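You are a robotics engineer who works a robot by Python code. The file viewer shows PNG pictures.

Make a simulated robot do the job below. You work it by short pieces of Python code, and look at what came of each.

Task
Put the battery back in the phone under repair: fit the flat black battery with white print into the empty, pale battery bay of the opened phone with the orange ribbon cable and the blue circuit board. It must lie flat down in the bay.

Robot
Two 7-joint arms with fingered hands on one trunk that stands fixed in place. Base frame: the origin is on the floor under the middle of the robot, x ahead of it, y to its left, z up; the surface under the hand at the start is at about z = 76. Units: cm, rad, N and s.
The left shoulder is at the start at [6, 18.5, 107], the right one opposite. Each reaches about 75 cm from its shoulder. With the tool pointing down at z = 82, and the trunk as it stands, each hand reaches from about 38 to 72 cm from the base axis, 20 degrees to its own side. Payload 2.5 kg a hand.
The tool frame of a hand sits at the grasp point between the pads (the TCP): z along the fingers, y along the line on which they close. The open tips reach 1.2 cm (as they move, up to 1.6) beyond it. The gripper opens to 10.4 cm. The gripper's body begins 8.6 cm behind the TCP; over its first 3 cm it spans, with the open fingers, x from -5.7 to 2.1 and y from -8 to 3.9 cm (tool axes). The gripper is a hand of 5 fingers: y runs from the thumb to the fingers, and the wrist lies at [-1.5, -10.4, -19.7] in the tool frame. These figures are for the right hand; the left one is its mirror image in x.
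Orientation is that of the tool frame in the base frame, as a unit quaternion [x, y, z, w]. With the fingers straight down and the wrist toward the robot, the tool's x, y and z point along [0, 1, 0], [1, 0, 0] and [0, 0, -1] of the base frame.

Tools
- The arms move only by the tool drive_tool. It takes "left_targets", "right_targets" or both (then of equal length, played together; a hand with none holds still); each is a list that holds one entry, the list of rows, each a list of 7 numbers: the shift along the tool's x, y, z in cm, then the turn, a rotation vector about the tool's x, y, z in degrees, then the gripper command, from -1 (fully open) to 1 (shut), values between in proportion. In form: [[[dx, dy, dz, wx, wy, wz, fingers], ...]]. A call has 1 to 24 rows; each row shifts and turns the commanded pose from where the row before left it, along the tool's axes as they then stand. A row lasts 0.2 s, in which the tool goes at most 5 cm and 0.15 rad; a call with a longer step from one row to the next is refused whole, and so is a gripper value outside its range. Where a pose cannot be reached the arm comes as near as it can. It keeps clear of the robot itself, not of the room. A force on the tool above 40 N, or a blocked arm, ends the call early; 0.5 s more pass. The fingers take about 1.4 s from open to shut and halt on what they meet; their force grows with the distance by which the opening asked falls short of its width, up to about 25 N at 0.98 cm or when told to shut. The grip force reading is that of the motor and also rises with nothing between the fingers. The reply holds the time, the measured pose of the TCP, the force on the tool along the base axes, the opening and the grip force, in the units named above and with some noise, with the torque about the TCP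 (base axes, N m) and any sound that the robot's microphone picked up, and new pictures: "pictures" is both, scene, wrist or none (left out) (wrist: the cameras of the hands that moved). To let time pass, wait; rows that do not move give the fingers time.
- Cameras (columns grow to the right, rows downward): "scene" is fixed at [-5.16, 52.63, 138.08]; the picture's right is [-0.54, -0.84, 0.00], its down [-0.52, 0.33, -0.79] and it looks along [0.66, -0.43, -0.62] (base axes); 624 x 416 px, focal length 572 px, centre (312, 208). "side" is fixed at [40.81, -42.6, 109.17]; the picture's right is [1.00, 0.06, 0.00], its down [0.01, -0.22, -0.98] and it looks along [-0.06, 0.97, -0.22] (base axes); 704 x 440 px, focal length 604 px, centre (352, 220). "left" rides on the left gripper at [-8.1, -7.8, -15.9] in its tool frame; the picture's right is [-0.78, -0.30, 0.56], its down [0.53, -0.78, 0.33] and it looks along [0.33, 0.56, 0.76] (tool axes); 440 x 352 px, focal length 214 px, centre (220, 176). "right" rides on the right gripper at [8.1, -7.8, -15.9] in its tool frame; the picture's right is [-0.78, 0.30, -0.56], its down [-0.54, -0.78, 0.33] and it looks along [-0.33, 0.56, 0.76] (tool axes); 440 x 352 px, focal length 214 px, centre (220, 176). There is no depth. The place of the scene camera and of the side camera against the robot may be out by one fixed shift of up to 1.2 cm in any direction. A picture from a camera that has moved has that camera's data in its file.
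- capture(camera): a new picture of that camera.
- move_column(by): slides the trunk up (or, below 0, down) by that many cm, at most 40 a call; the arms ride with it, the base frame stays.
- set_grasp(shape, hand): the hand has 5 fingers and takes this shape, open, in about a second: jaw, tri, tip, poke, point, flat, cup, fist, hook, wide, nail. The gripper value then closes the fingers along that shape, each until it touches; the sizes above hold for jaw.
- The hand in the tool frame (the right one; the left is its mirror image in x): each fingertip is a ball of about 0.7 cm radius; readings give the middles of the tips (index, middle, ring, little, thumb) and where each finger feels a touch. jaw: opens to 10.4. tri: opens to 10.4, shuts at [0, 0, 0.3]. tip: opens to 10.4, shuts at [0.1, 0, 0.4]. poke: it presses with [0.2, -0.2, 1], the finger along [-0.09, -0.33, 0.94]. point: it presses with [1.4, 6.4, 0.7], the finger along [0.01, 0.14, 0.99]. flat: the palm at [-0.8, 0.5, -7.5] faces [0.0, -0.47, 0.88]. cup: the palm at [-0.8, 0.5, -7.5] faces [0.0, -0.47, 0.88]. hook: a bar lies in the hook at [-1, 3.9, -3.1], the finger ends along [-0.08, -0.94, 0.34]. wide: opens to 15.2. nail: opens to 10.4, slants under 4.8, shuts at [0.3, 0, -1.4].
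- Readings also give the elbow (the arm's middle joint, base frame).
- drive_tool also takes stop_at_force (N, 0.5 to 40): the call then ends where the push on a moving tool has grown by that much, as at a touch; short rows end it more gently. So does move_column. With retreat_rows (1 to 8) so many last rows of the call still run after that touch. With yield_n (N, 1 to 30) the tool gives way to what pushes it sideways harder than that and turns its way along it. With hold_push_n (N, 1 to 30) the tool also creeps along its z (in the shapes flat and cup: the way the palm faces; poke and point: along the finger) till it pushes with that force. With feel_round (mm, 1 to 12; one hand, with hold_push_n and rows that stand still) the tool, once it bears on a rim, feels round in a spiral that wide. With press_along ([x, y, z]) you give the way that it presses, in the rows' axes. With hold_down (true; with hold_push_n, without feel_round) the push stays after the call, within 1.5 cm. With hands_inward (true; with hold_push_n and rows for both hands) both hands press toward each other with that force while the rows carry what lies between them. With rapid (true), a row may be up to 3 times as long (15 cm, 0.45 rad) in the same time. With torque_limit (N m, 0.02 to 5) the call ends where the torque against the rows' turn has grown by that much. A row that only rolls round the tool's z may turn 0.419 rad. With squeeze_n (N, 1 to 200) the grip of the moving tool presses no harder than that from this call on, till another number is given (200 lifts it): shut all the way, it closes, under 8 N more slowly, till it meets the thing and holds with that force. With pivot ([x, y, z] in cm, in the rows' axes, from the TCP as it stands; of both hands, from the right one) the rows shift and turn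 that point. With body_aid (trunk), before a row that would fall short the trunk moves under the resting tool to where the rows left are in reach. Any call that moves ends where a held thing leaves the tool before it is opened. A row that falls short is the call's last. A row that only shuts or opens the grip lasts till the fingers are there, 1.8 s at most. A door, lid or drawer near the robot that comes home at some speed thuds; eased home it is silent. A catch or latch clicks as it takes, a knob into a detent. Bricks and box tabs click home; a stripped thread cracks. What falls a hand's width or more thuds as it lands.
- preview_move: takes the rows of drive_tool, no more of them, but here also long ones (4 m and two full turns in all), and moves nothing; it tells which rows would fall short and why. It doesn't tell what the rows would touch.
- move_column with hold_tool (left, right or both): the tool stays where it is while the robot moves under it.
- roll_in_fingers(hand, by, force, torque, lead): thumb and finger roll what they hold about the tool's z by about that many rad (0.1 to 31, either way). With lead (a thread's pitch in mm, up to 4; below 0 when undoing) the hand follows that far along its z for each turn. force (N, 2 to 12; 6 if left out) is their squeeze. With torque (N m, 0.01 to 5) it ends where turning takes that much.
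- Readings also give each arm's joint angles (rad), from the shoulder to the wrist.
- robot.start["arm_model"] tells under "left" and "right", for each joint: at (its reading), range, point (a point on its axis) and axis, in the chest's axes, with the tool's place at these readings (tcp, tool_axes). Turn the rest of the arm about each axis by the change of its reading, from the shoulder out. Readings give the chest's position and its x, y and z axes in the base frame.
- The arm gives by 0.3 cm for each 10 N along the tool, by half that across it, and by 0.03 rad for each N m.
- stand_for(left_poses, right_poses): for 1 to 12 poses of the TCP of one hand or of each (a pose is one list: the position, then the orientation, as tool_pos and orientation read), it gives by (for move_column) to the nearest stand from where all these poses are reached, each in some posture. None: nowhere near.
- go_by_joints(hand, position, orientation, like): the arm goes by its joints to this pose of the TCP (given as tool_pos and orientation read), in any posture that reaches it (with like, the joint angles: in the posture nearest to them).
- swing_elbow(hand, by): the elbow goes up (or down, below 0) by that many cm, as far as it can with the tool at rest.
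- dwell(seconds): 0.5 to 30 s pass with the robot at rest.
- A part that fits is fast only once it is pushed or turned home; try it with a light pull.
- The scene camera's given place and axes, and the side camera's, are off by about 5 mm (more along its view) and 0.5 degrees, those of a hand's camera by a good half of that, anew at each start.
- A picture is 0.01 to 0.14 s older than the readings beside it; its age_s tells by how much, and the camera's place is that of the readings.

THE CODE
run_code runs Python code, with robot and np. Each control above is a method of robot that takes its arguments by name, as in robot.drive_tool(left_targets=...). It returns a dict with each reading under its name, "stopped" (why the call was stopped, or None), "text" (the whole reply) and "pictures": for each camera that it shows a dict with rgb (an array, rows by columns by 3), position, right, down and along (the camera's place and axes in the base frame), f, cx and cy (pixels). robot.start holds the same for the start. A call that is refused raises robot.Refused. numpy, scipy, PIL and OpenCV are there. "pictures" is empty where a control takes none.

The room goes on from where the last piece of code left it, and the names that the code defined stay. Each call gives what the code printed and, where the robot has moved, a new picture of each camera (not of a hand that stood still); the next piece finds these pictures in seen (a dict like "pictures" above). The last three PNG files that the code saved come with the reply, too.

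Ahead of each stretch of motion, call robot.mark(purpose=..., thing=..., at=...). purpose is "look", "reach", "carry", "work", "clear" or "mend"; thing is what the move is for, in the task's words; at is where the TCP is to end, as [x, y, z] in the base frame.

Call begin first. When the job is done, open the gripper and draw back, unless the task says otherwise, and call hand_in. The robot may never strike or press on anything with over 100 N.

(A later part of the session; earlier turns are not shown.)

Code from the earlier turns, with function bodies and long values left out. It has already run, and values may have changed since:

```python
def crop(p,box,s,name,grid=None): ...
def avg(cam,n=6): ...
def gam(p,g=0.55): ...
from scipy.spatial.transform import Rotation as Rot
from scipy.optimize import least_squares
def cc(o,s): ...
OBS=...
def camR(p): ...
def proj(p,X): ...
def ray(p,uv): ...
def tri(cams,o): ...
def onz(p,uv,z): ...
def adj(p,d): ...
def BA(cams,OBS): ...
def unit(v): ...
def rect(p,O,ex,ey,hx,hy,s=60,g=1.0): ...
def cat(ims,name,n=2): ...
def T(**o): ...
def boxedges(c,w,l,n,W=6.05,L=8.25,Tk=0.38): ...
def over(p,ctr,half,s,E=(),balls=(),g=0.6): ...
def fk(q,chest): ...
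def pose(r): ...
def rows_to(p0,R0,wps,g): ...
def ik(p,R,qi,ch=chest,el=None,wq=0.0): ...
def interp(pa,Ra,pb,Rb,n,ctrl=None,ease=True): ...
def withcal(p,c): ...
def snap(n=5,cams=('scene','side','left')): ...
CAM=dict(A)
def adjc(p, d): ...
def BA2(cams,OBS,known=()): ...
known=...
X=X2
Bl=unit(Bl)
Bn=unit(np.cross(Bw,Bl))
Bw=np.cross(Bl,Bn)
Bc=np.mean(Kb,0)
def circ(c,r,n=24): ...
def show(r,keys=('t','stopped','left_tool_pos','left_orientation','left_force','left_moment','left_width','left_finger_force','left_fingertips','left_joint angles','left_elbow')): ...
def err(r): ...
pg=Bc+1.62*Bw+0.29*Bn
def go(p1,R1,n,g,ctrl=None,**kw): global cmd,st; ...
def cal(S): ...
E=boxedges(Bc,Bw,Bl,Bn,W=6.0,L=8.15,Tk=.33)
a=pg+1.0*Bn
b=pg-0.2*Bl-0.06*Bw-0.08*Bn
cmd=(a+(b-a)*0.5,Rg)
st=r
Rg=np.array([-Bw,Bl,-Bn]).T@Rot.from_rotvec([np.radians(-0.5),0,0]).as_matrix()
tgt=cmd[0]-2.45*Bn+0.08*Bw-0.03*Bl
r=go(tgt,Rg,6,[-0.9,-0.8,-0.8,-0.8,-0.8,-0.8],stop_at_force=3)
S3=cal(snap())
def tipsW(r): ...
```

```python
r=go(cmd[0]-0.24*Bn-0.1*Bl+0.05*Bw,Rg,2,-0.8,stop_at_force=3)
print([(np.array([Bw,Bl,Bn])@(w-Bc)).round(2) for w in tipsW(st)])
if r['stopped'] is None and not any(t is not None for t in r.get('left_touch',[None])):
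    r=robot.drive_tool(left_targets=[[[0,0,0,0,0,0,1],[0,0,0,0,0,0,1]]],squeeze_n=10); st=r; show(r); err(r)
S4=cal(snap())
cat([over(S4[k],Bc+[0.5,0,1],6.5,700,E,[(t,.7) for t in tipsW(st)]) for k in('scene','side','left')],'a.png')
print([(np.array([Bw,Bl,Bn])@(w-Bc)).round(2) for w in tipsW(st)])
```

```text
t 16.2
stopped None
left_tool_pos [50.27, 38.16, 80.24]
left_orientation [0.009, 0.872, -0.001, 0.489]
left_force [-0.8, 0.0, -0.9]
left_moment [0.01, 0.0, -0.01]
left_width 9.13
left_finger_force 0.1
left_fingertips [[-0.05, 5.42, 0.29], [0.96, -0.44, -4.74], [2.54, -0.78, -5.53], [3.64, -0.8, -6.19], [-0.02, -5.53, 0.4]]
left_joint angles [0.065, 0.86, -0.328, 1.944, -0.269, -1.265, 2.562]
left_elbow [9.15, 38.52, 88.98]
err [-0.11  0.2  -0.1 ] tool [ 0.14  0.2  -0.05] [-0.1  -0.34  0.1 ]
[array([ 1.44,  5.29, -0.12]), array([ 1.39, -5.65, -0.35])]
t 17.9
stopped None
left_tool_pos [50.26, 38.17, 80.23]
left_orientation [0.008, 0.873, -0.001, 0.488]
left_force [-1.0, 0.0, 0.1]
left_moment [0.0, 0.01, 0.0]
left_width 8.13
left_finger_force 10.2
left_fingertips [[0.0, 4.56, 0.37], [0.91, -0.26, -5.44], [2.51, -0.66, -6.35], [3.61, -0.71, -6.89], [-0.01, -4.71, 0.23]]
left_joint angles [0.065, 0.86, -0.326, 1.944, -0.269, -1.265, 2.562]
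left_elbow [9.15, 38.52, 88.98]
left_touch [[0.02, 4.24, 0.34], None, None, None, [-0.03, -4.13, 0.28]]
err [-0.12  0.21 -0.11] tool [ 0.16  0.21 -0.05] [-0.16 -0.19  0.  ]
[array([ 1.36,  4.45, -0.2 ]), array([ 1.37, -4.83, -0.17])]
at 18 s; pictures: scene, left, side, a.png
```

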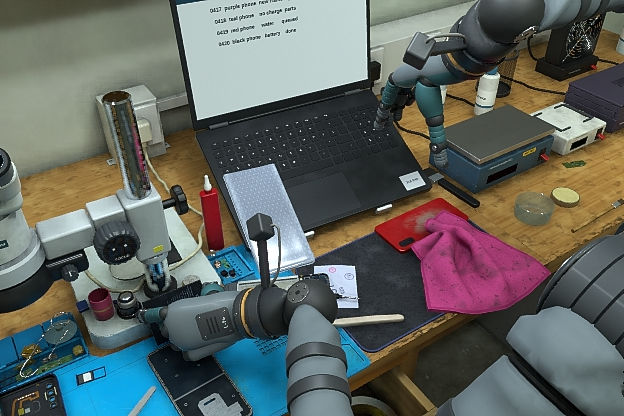

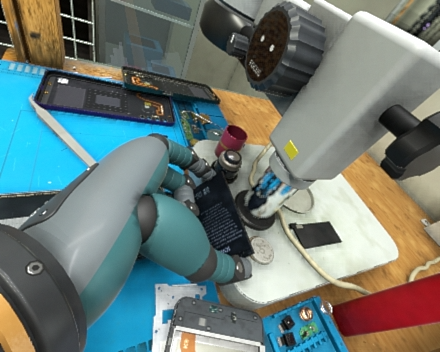

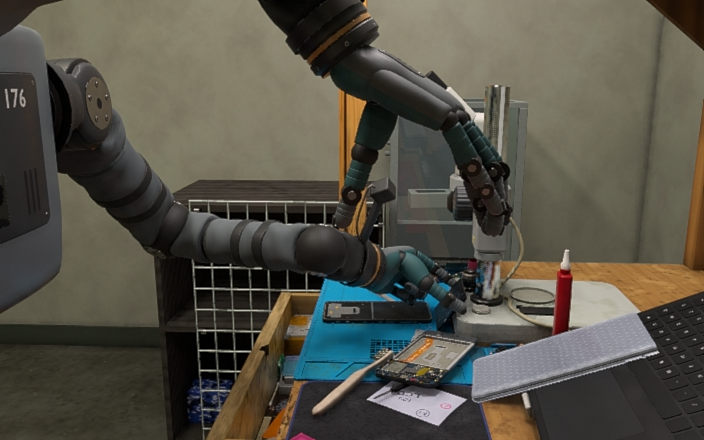

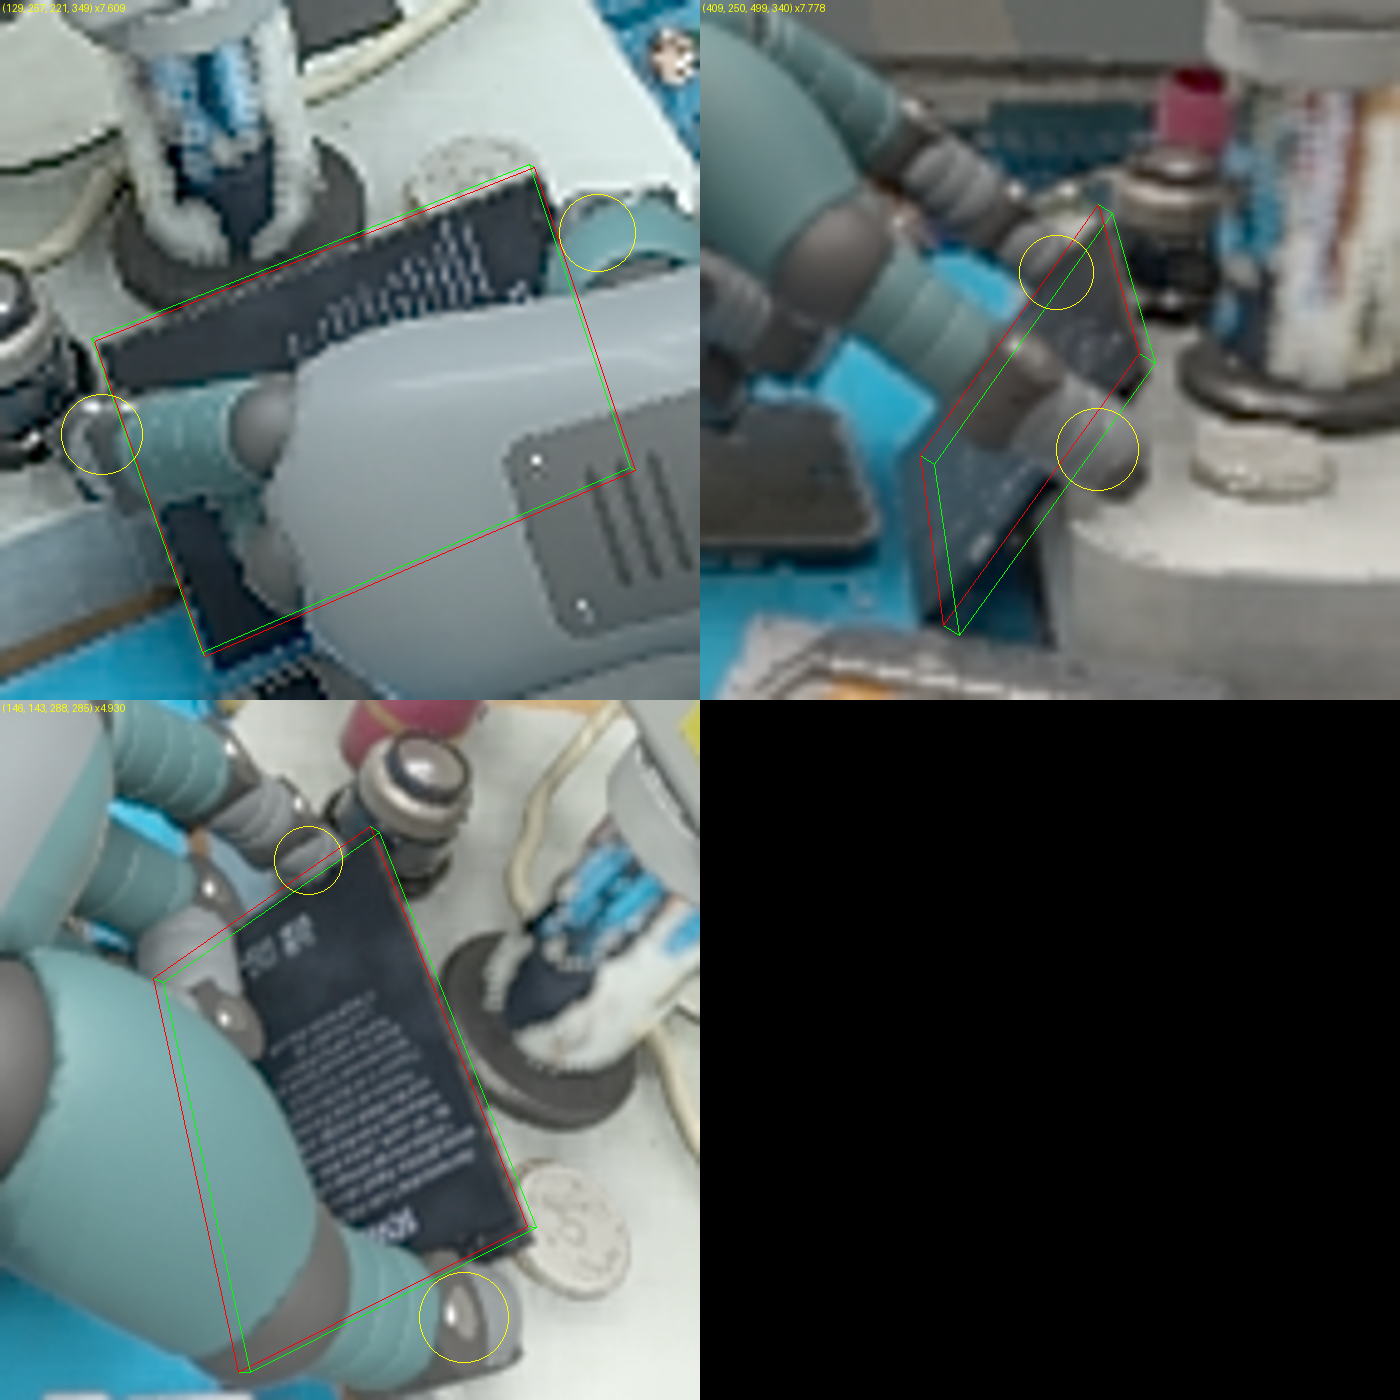

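```python
K=[X[k] for k in('c_df','c_dn','c_bf','c_bn')]
Pc=np.mean(K,0); Pl=unit(K[0]+K[1]-K[2]-K[3]); Pw=unit(K[0]+K[2]-K[1]-K[3]); Pn=unit(np.cross(Pw,Pl)); Pw=np.cross(Pl,Pn)
print(Pc,Pw,Pl,Pn)
robot.mark(purpose='carry',thing='battery',at=[float(x) for x in Pc+1.4*Pw+0.9*Pn])
r=go(cmd[0]+np.array([-1.6,-0.3,3.0]),Rg,6,1,ctrl=cmd[0]+np.array([-0.4,0,1.6]))
S5=cal(snap())
p,R=pose(st)
def batt_model(p,R,off,rv):
    Rb=R@Rot.from_rotvec(rv).as_matrix(); c=p+R@np.array(off[:3])+Rb@np.array([1.4,0,0])
    return c,-Rb[:,0],Rb[:,1],-Rb[:,2]
Eb=boxedges(*batt_model(p,R,[0,0,0.15],[0,np.radians(4),0]),W=6.0,L=8.15,Tk=.33)
cat([over(S5[k],p,7,700,Eb,[(t,.7) for t in tipsW(st)]) for k in('scene','side','left')],'a.png')
```

```text
[46.58669612 25.95884036 77.29313696] [ 0.89202077 -0.44765174  0.06250492] [ 0.45001841  0.89250479 -0.03030885] [-0.04221813  0.05516449  0.99758434]
t 19.4
stopped None
left_tool_pos [48.73, 38.03, 83.35]
left_orientation [0.009, 0.873, -0.001, 0.488]
left_force [-0.1, -0.2, -0.7]
left_moment [-0.06, 0.01, -0.02]
left_width 8.04
left_finger_force 10.4
left_fingertips [[0.0, 4.56, 0.37], [0.87, -0.2, -5.92], [2.5, -0.43, -6.64], [3.78, -0.48, -7.11], [-0.1, -4.58, 0.26]]
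left_joint angles [0.024, 0.935, -0.274, 2.082, -0.199, -1.356, 2.546]
left_elbow [8.18, 39.79, 90.52]
left_touch [[0.0, 4.21, 0.31], None, None, None, [0.07, -4.02, 0.27]]
err [-0.05  0.37  0.01] tool [ 0.02  0.37 -0.06] [-0.1  -0.19  0.1 ]
at 19 s; pictures: scene, left, side, a.png
```

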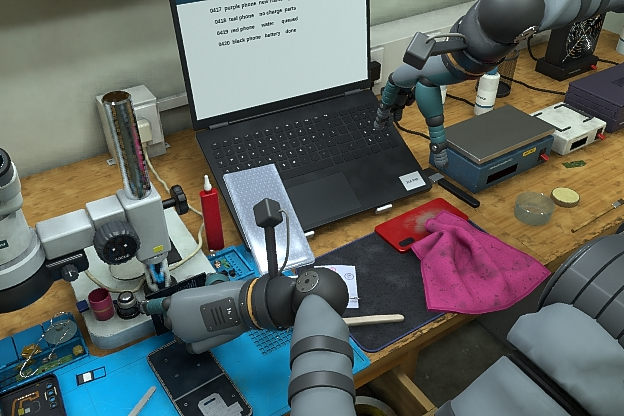

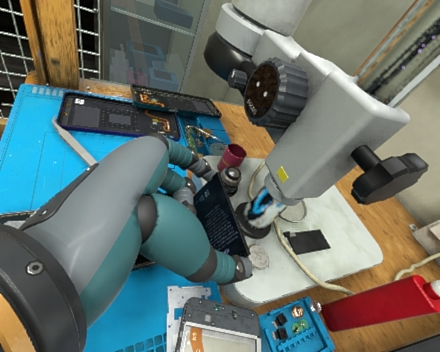

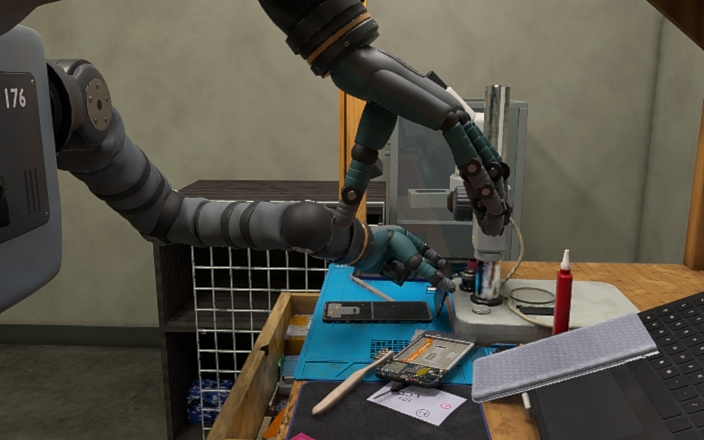

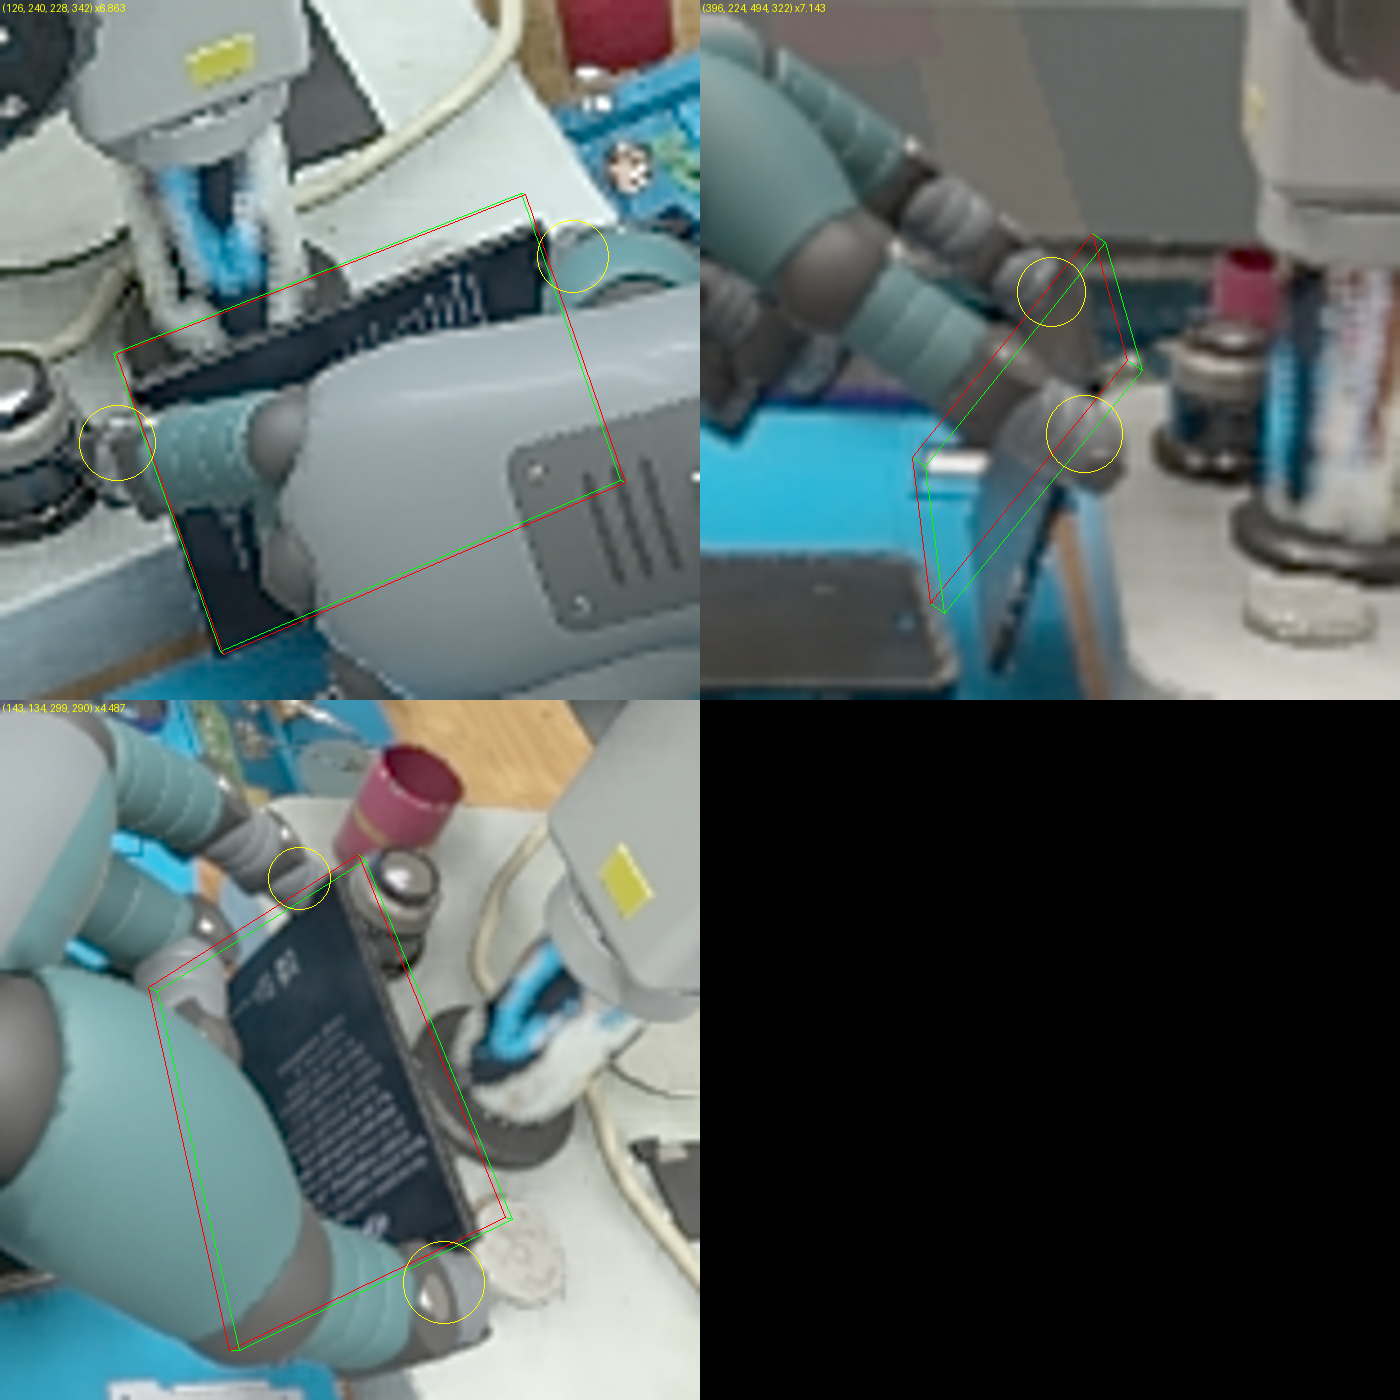

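```python
RP=np.array([-Pw,Pl,-Pn]).T
Rp=RP@Rot.from_rotvec([0,-np.radians(12),0]).as_matrix()
pin=np.array([0,0.08,0.3])  # pinch middle in the tool frame
ph=Pc-0.4*Pw+5.6*Pn-Rp@pin
W=interp(cmd[0],cmd[1],ph,Rp,12,ctrl=[45.5,32,85])
print(robot.preview_move(left_targets=[rows_to(cmd[0],cmd[1],W+[(Pc+1.4*Pw+0.9*Pn,Rp)],1)])['text'])
robot.mark(purpose='carry',thing='battery',at=[float(x) for x in Pc+1.4*Pw+0.9*Pn])
r=go(ph,Rp,12,1,ctrl=[45.5,32,85],squeeze_n=18)
S6=cal(snap(cams=('scene','side','left','right')))
p,R=pose(st)
def bay(inner=(3.2,4.28),d=0.33):
    E=[]
    for (a,b),h,col in(((3.48,4.5),0,(0,255,255)),(inner,0,(0,0,255))):
        q=[Pc+i*a*Pw+j*b*Pl+h*Pn for i,j in((1,1),(1,-1),(-1,-1),(-1,1))]
        E+=[(q[i],q[i-1],col) for i in range(4)]
    return E
cat([over(S6[k],Pc+2.5*Pn,7.5,700,bay(),[(t,.7) for t in tipsW(st)]) for k in('scene','side','left','right')],'a.png')
```

```text
every row is in reach
left fingertips at the last pose, as now bent (base frame): [[49.9, 29.6, 77.9], [45.5, 26.6, 83.8], [43.9, 27.2, 84.1], [42.7, 27.7, 84.2], [45.8, 21.4, 78.2]]
t 22.3
stopped None
left_tool_pos [45.82, 26.64, 83.26]
left_orientation [0.226, 0.965, -0.048, 0.128]
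left_force [0.1, 0.0, -0.3]
left_moment [0.02, 0.0, 0.02]
left_width 7.83
left_finger_force 17.6
left_fingertips [[0.02, 4.51, 0.38], [0.9, -0.25, -5.82], [2.46, -0.43, -6.46], [3.78, -0.61, -7.0], [-0.1, -4.58, 0.26]]
left_joint angles [0.606, 0.808, -0.557, 2.105, 0.384, -1.939, 1.763]
left_elbow [18.35, 37.42, 92.19]
left_touch [[0.06, 4.1, 0.46], None, None, None, [-0.01, -4.18, 0.28]]
err [-0.07  0.22  0.11] tool [ 0.12  0.16 -0.16] [ 0.21 -0.   -0.19]
at 22 s; pictures: scene, left, side, a.png
```

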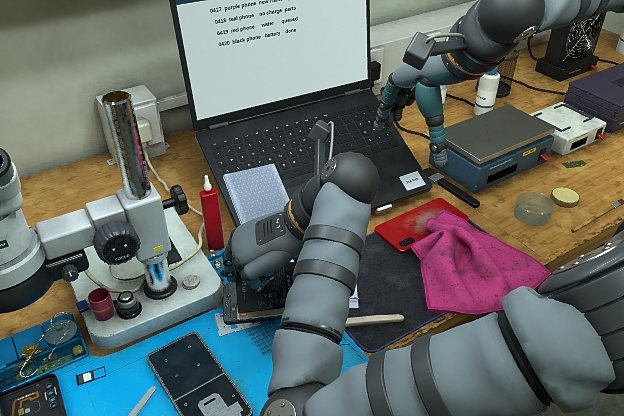

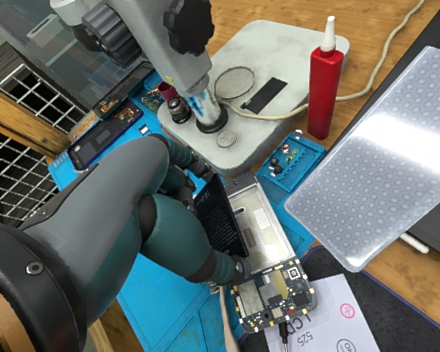

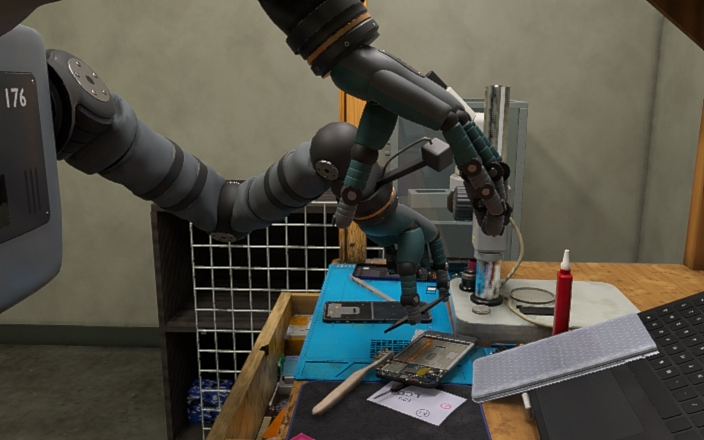

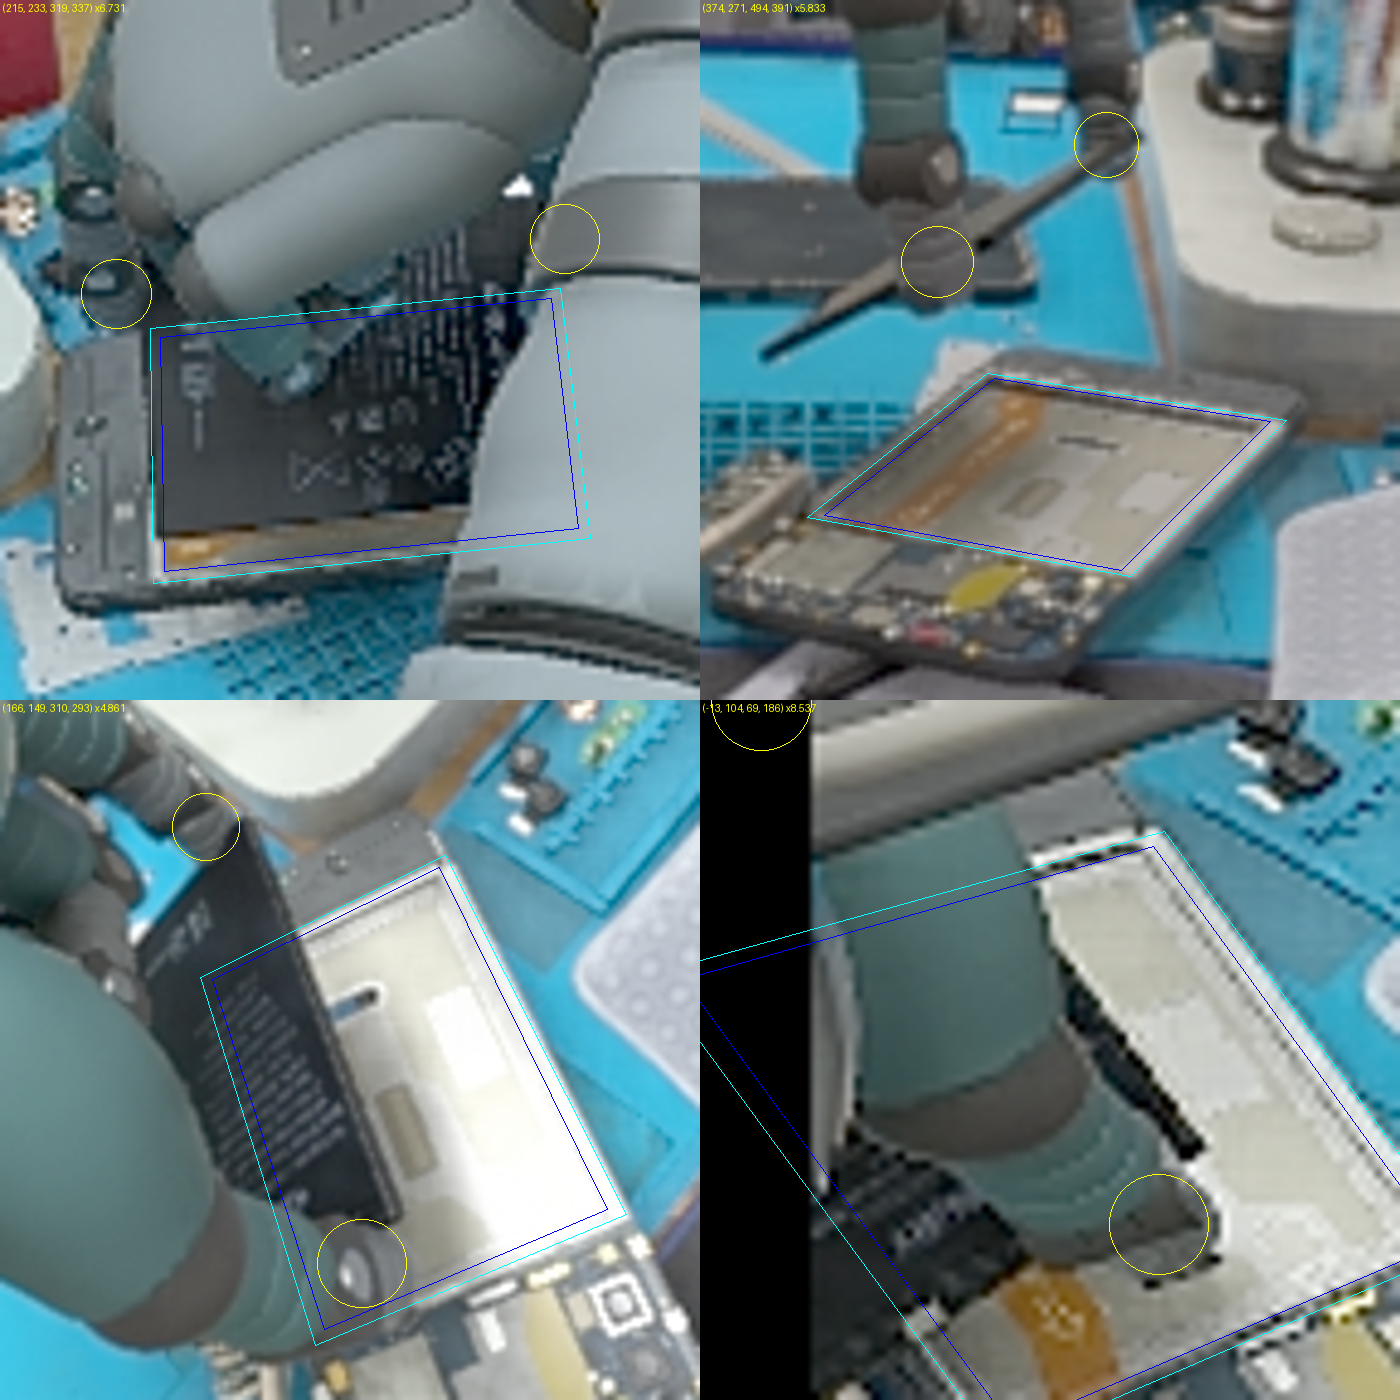

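```python
crop(gam(S6['left'],.8),(180,150,330,340),6,'a.png',10)
crop(gam(S6['side'],.6),(376,283,460,345),14,'b.png',5)
crop(gam(S6['scene'],.55),(218,250,318,330),12,'c.png',5)
```

```text
at 22 s; pictures: a.png, b.png, c.png
```

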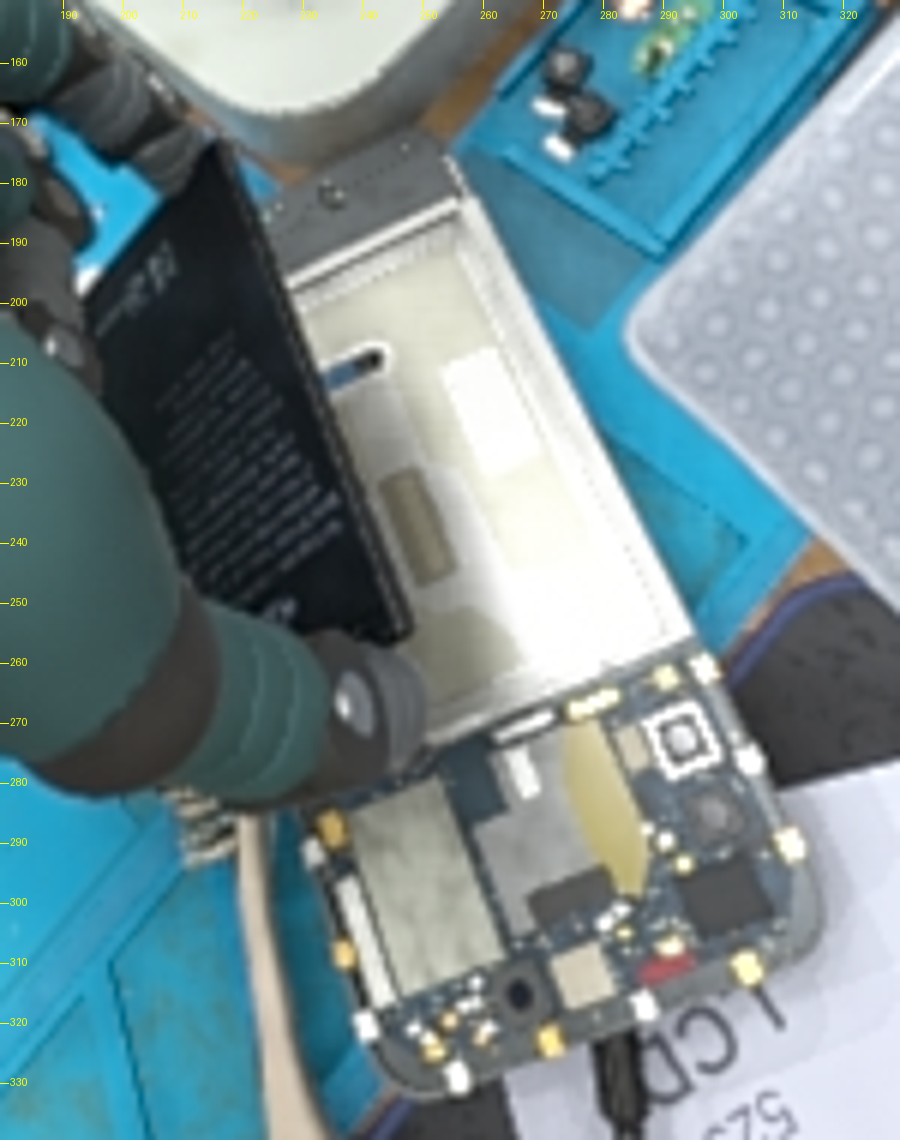

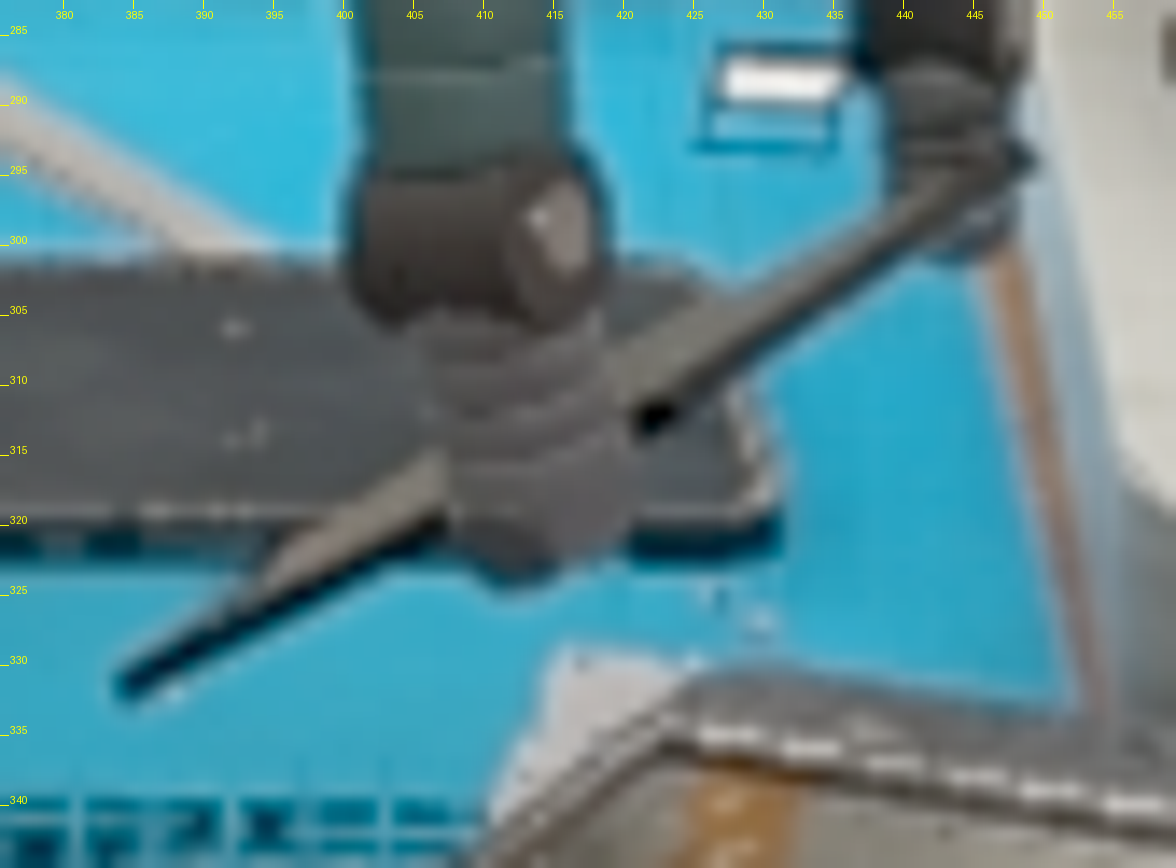

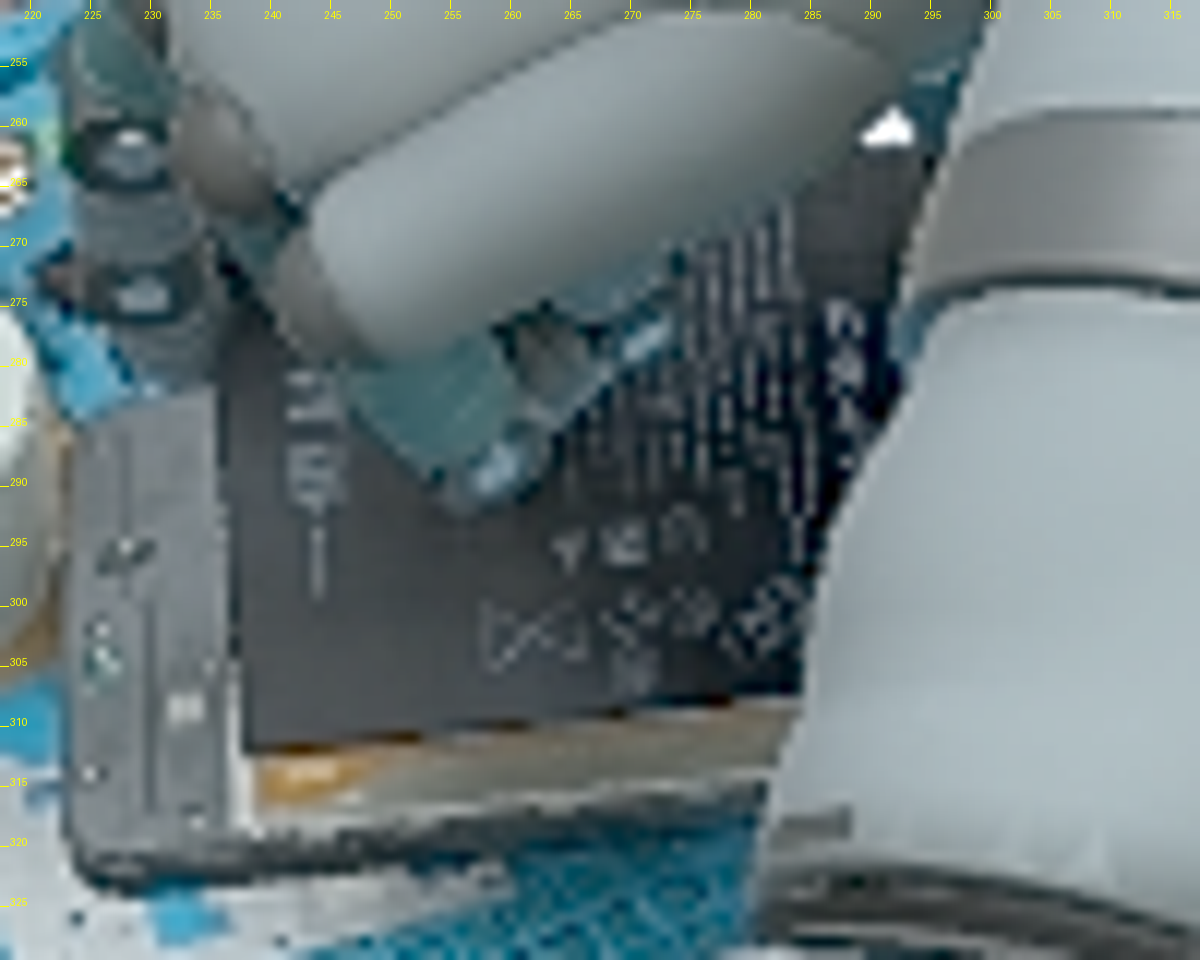

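```python
le=cc((180,150),6); se=cc((376,283),14); ce=cc((218,250),12)
raw6=avg('left',5); CAM['left2']=raw6
for n,uv in dict(rect=(416,527),red=(666,967),chip=(582,976),gold=(550,1041),c_df=(474,197),c_bf=(694,636),blk1=(566,72),blk2=(588,118)).items(): OBS[n]['left2']=le(*uv)
C,X,H,D=BA2(CAM,OBS,known)
print(H[:3].round(2),np.degrees(H[3:]).round(2)); print(D[:,:3].round(2),np.degrees(D[:,3:]).round(2))
for n,o in OBS.items():
    if 'left2' in o: print(n,X[n].round(2),(proj(C['left2'],X[n])-o['left2']).round(1))
K=[X[k] for k in('c_df','c_dn','c_bf','c_bn')]
Pc=np.mean(K,0); Pl=unit(K[0]+K[1]-K[2]-K[3]); Pw=unit(K[0]+K[2]-K[1]-K[3]); Pn=unit(np.cross(Pw,Pl)); Pw=np.cross(Pl,Pn)
print(Pc,Pw,Pl,Pn)
PM=np.array([Pw,Pl,Pn]).T
BW,BL,BT=6.0,8.15,0.33
def corner(x,v,dims=None):
    W_,L_,T_=dims if dims is not None else (BW,BL,BT)
    Rb=PM@Rot.from_rotvec(x[3:6]).as_matrix()
    return Pc+PM@x[:3]+Rb@np.array([v[0]*W_/2,v[1]*L_/2,-v[2]*T_])
def fitb(cams,pts,lines,x0,free=False):
    def f(x):
        dims=x[6:] if free else None; r=[]
        for k,v,uv in pts: r+=list(proj(cams[k],corner(x,v,dims))-uv)
        for k,v1,v2,uvs in lines:
            a,b=proj(cams[k],corner(x,v1,dims)),proj(cams[k],corner(x,v2,dims)); n=unit([a[1]-b[1],b[0]-a[0]])
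            r+=[n@(np.array(uv)-a) for uv in uvs]
        if free: r+=list((x[6:]-[BW,BL,BT])/0.2)
        return r
    s=least_squares(f,np.r_[x0,[BW,BL,BT]] if free else x0,loss='soft_l1'); print('res',np.round(s.fun,1)); return s.x
cams6=dict(left=C['left2'],side=dict(C['side'],rgb=S6['side']['rgb']),scene=dict(C['scene'],rgb=S6['scene']['rgb']))
pts=[('left',(1,1,0),le(215,138)),('left',(1,-1,1),le(413,630)),('side',(-1,-1,0),se(110,682)),('side',(-1,-1,1),se(126,706)),('side',(1,1,1),se(1038,166)),('side',(1,-1,.5),se(672,408)),('scene',(-1,1,.5),ce(243,754))]
lines=[('left',(1,1,0),(-1,1,0),[le(85,297),le(165,203)]),('left',(1,1,1),(1,-1,1),[le(292,290),le(360,480)]),('left',(1,-1,0),(-1,-1,0),[le(385,648)]),
('side',(1,1,0),(-1,1,0),[se(640,343),se(880,210),se(440,452)]),('side',(1,-1,1),(-1,-1,1),[se(300,605),se(420,548)]),
('scene',(1,1,0),(-1,1,0),[ce(218,400),ce(228,620)]),('scene',(-1,1,1),(-1,-1,1),[ce(700,706),ce(400,742)])]
xb=fitb(cams6,pts,lines,np.array([-1.5,0,5,0,-.5,0]),True); print(xb[:3].round(2),np.degrees(xb[3:6]).round(1),xb[6:].round(2))
xb=fitb(cams6,pts,lines,xb[:6]); print(xb[:3].round(2),np.degrees(xb[3:6]).round(1))
def bE(x):
    Rb=PM@Rot.from_rotvec(x[3:6]).as_matrix(); return boxedges(Pc+PM@x[:3],*Rb.T,W=BW,L=BL,Tk=BT)
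for v in((-1,-1,1),(-1,1,1),(1,-1,1),(1,1,1)): print(v,(PM.T@(corner(xb,v)-Pc)).round(2))
print([(PM.T@(t-Pc)).round(2) for t in tipsW(st)])
cat([over(cams6[k],Pc+3*Pn,7,720,bay()+bE(xb)) for k in('scene','side','left')],'a.png')
cat([rect(C['left2'],Pc,Pl,-Pw,5.5,4.5,120,g=1.8)],'b.png',1)
```

```text
[-0.02  0.13  0.27] [-0.05  0.28  0.02]
[[ 0.36 -0.97 -0.83]
 [ 0.09 -0.27  0.09]
 [-0.01 -0.04 -0.02]
 [ 0.05 -0.14  0.14]
 [-0.01 -0.02 -0.06]
 [ 0.02  0.03  0.03]] [[-0.09 -0.44 -0.14]
 [-0.12  0.14  0.06]
 [-0.1   0.06 -0.05]
 [-0.05 -0.06 -0.23]
 [-0.06  0.07 -0.01]
 [ 0.06 -0.03  0.01]]
rect [46.08 25.06 77.02] [ 0.2 -0.2]
red [43.66 17.97 77.56] [-0.  -0.1]
chip [42.69 18.74 77.53] [0. 0.]
gold [41.71 18.56 77.59] [0.  0.1]
c_df [51.69 28.29 77.36] [-0.2 -0.2]
c_bf [47.67 20.35 77.64] [-0.1  0.1]
blk1 [55.3  28.91 76.45] [-0.  -0.1]
blk2 [54.67 27.86 76.48] [-0.  -0.1]
[46.58145092 25.93662496 77.28199196] [ 0.89228022 -0.44740141  0.06056396] [ 0.4496548   0.89269358 -0.03014532] [-0.040578    0.05413095  0.99770901]
res [ 0.4 -0.1  0.5  0.1 -0.1 -0.1 -0.2 -0.   0.4 -0.  -0.4 -0.1  0.4  0.
 -0.4 -0.5 -0.9 -0.2 -0.6  0.2  0.6 -0.1  0.6  0.2  0.1  0.7  0.1  0.3
  0.3  0.2 -0.4]
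[-2.18  0.02  4.7 ] [ -0.9 -31.9   0.3] [6.06 8.19 0.24]
res [ 0.1  0.1  0.3  0.2 -0.1 -0.6  0.1  0.2  0.4  0.5 -0.7 -0.1  0.4 -0.2
 -0.4 -0.5 -0.7 -0.3 -1.   0.1  0.4 -0.2  0.9  0.5  0.2  0.7  0.2  0.5]
[-2.2   0.03  4.73] [ -1.  -32.1   0. ]
(-1, -1, 1) [-4.59 -4.07  2.92]
(-1, 1, 1) [-4.55  4.08  2.78]
(1, -1, 1) [ 0.49 -4.04  6.11]
(1, 1, 1) [0.53 4.11 5.97]
[array([-0.58,  4.61,  5.64]), array([-0.47, -4.48,  5.82])]
at 22 s; pictures: a.png, b.png
```

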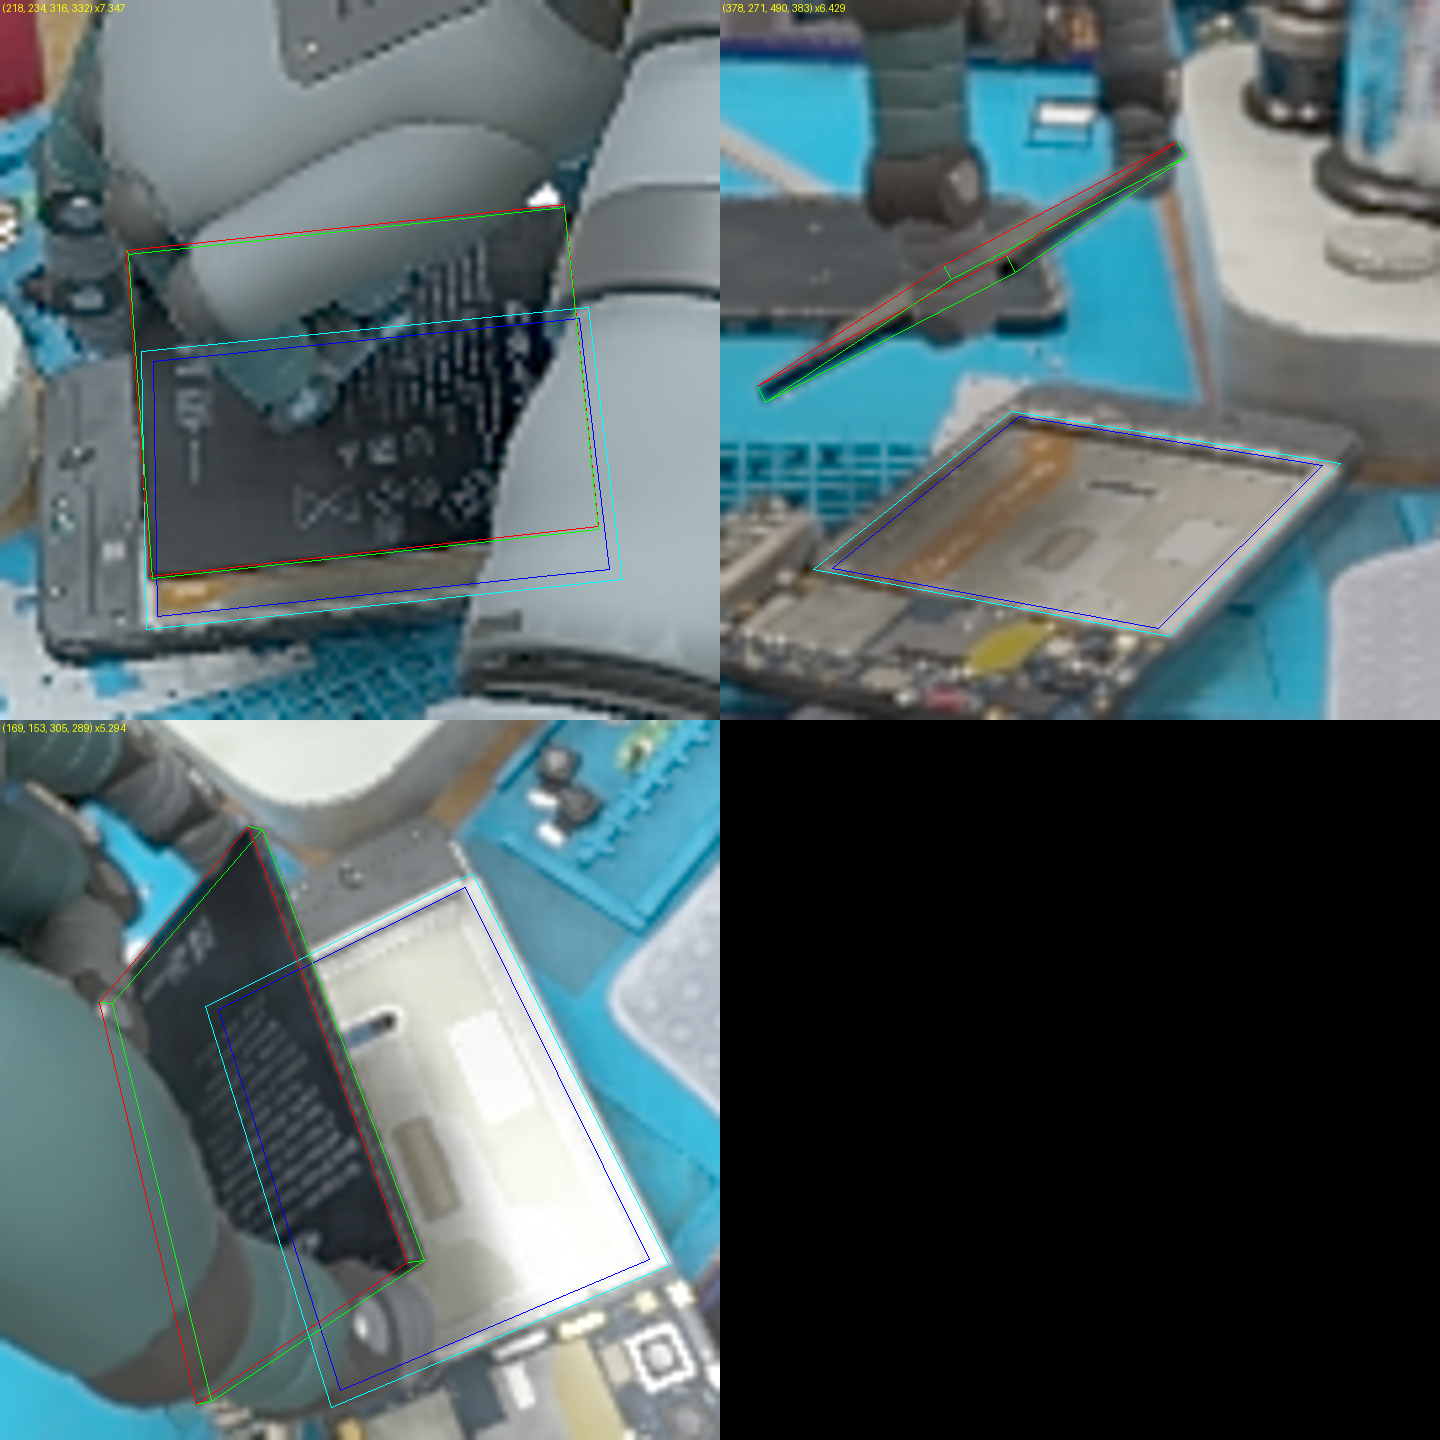

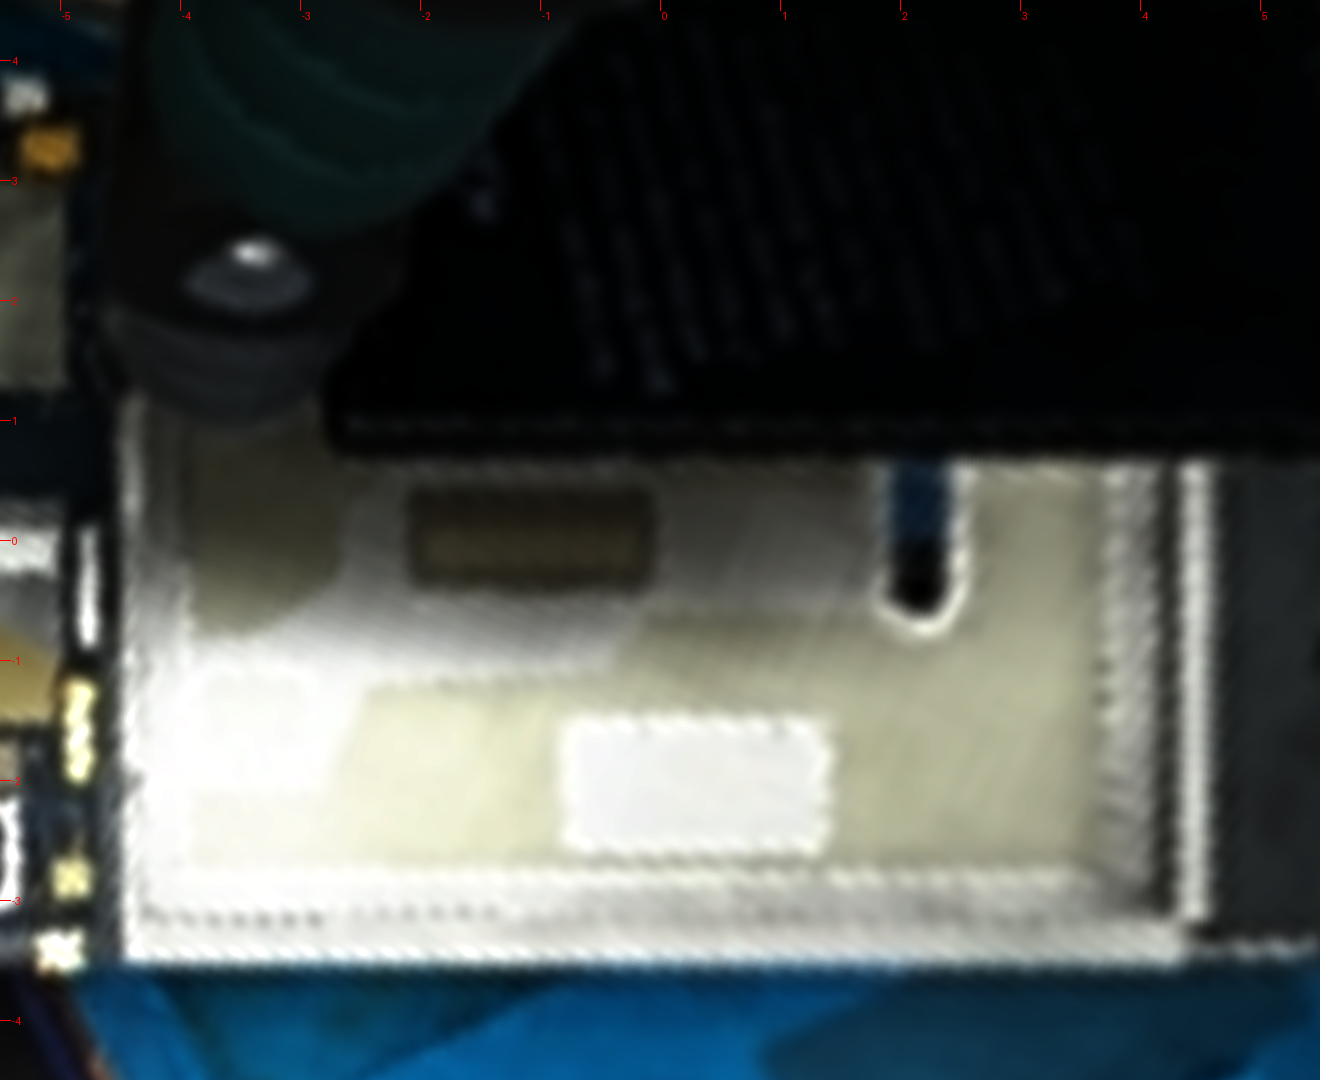

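```python
BW,BL,BT=6.04,8.17,0.28
Rp2=Rot.from_rotvec(np.radians(0.9)*Pw).as_matrix()@cmd[1]
Rp2=Rot.from_rotvec(np.radians(-0.15)*Pn).as_matrix()@Rp2
tgt=cmd[0]+1.85*Pw-2.6*Pn
robot.mark(purpose='carry',thing='battery',at=[float(x) for x in tgt+0.55*Pw-2.4*Pn])
r=go(tgt,Rp2,6,1,ctrl=cmd[0]+1.6*Pw-0.9*Pn)
raw7=avg('left',5); S7=cal(snap(cams=('scene','side','right'))); S7['left']=adjc(raw7,H)
xb2=xb.copy(); xb2[:3]+=[1.85,0,-2.6]; xb2[3]+=np.radians(0.9)
cat([over(S7[k],Pc+1.2*Pn,6.5,720,bay((3.17,4.28))+bE(xb2)) for k in('scene','side','left','right')],'a.png')
print([(PM.T@(t-Pc)).round(2) for t in tipsW(st)])
```

```text
t 23.7
stopped None
left_tool_pos [47.53, 25.64, 80.77]
left_orientation [0.227, 0.964, -0.041, 0.13]
left_force [-0.1, -0.3, -0.4]
left_moment [0.03, 0.01, 0.0]
left_width 7.83
left_finger_force 18.6
left_fingertips [[0.02, 4.51, 0.38], [0.9, -0.25, -5.82], [2.46, -0.43, -6.46], [3.78, -0.61, -7.0], [-0.1, -4.58, 0.26]]
left_joint angles [0.604, 0.745, -0.625, 2.011, 0.297, -1.871, 1.772]
left_elbow [19.33, 35.98, 91.1]
left_touch [[0.08, 4.17, 0.38], None, None, None, [0.02, -4.26, 0.3]]
err [-0.12  0.19  0.11] tool [ 0.15  0.11 -0.16] [ 0.25 -0.05 -0.27]
[array([1.25, 4.57, 3.1 ]), array([ 1.35, -4.52,  3.15])]
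at 24 s; pictures: scene, left, side, a.png
```

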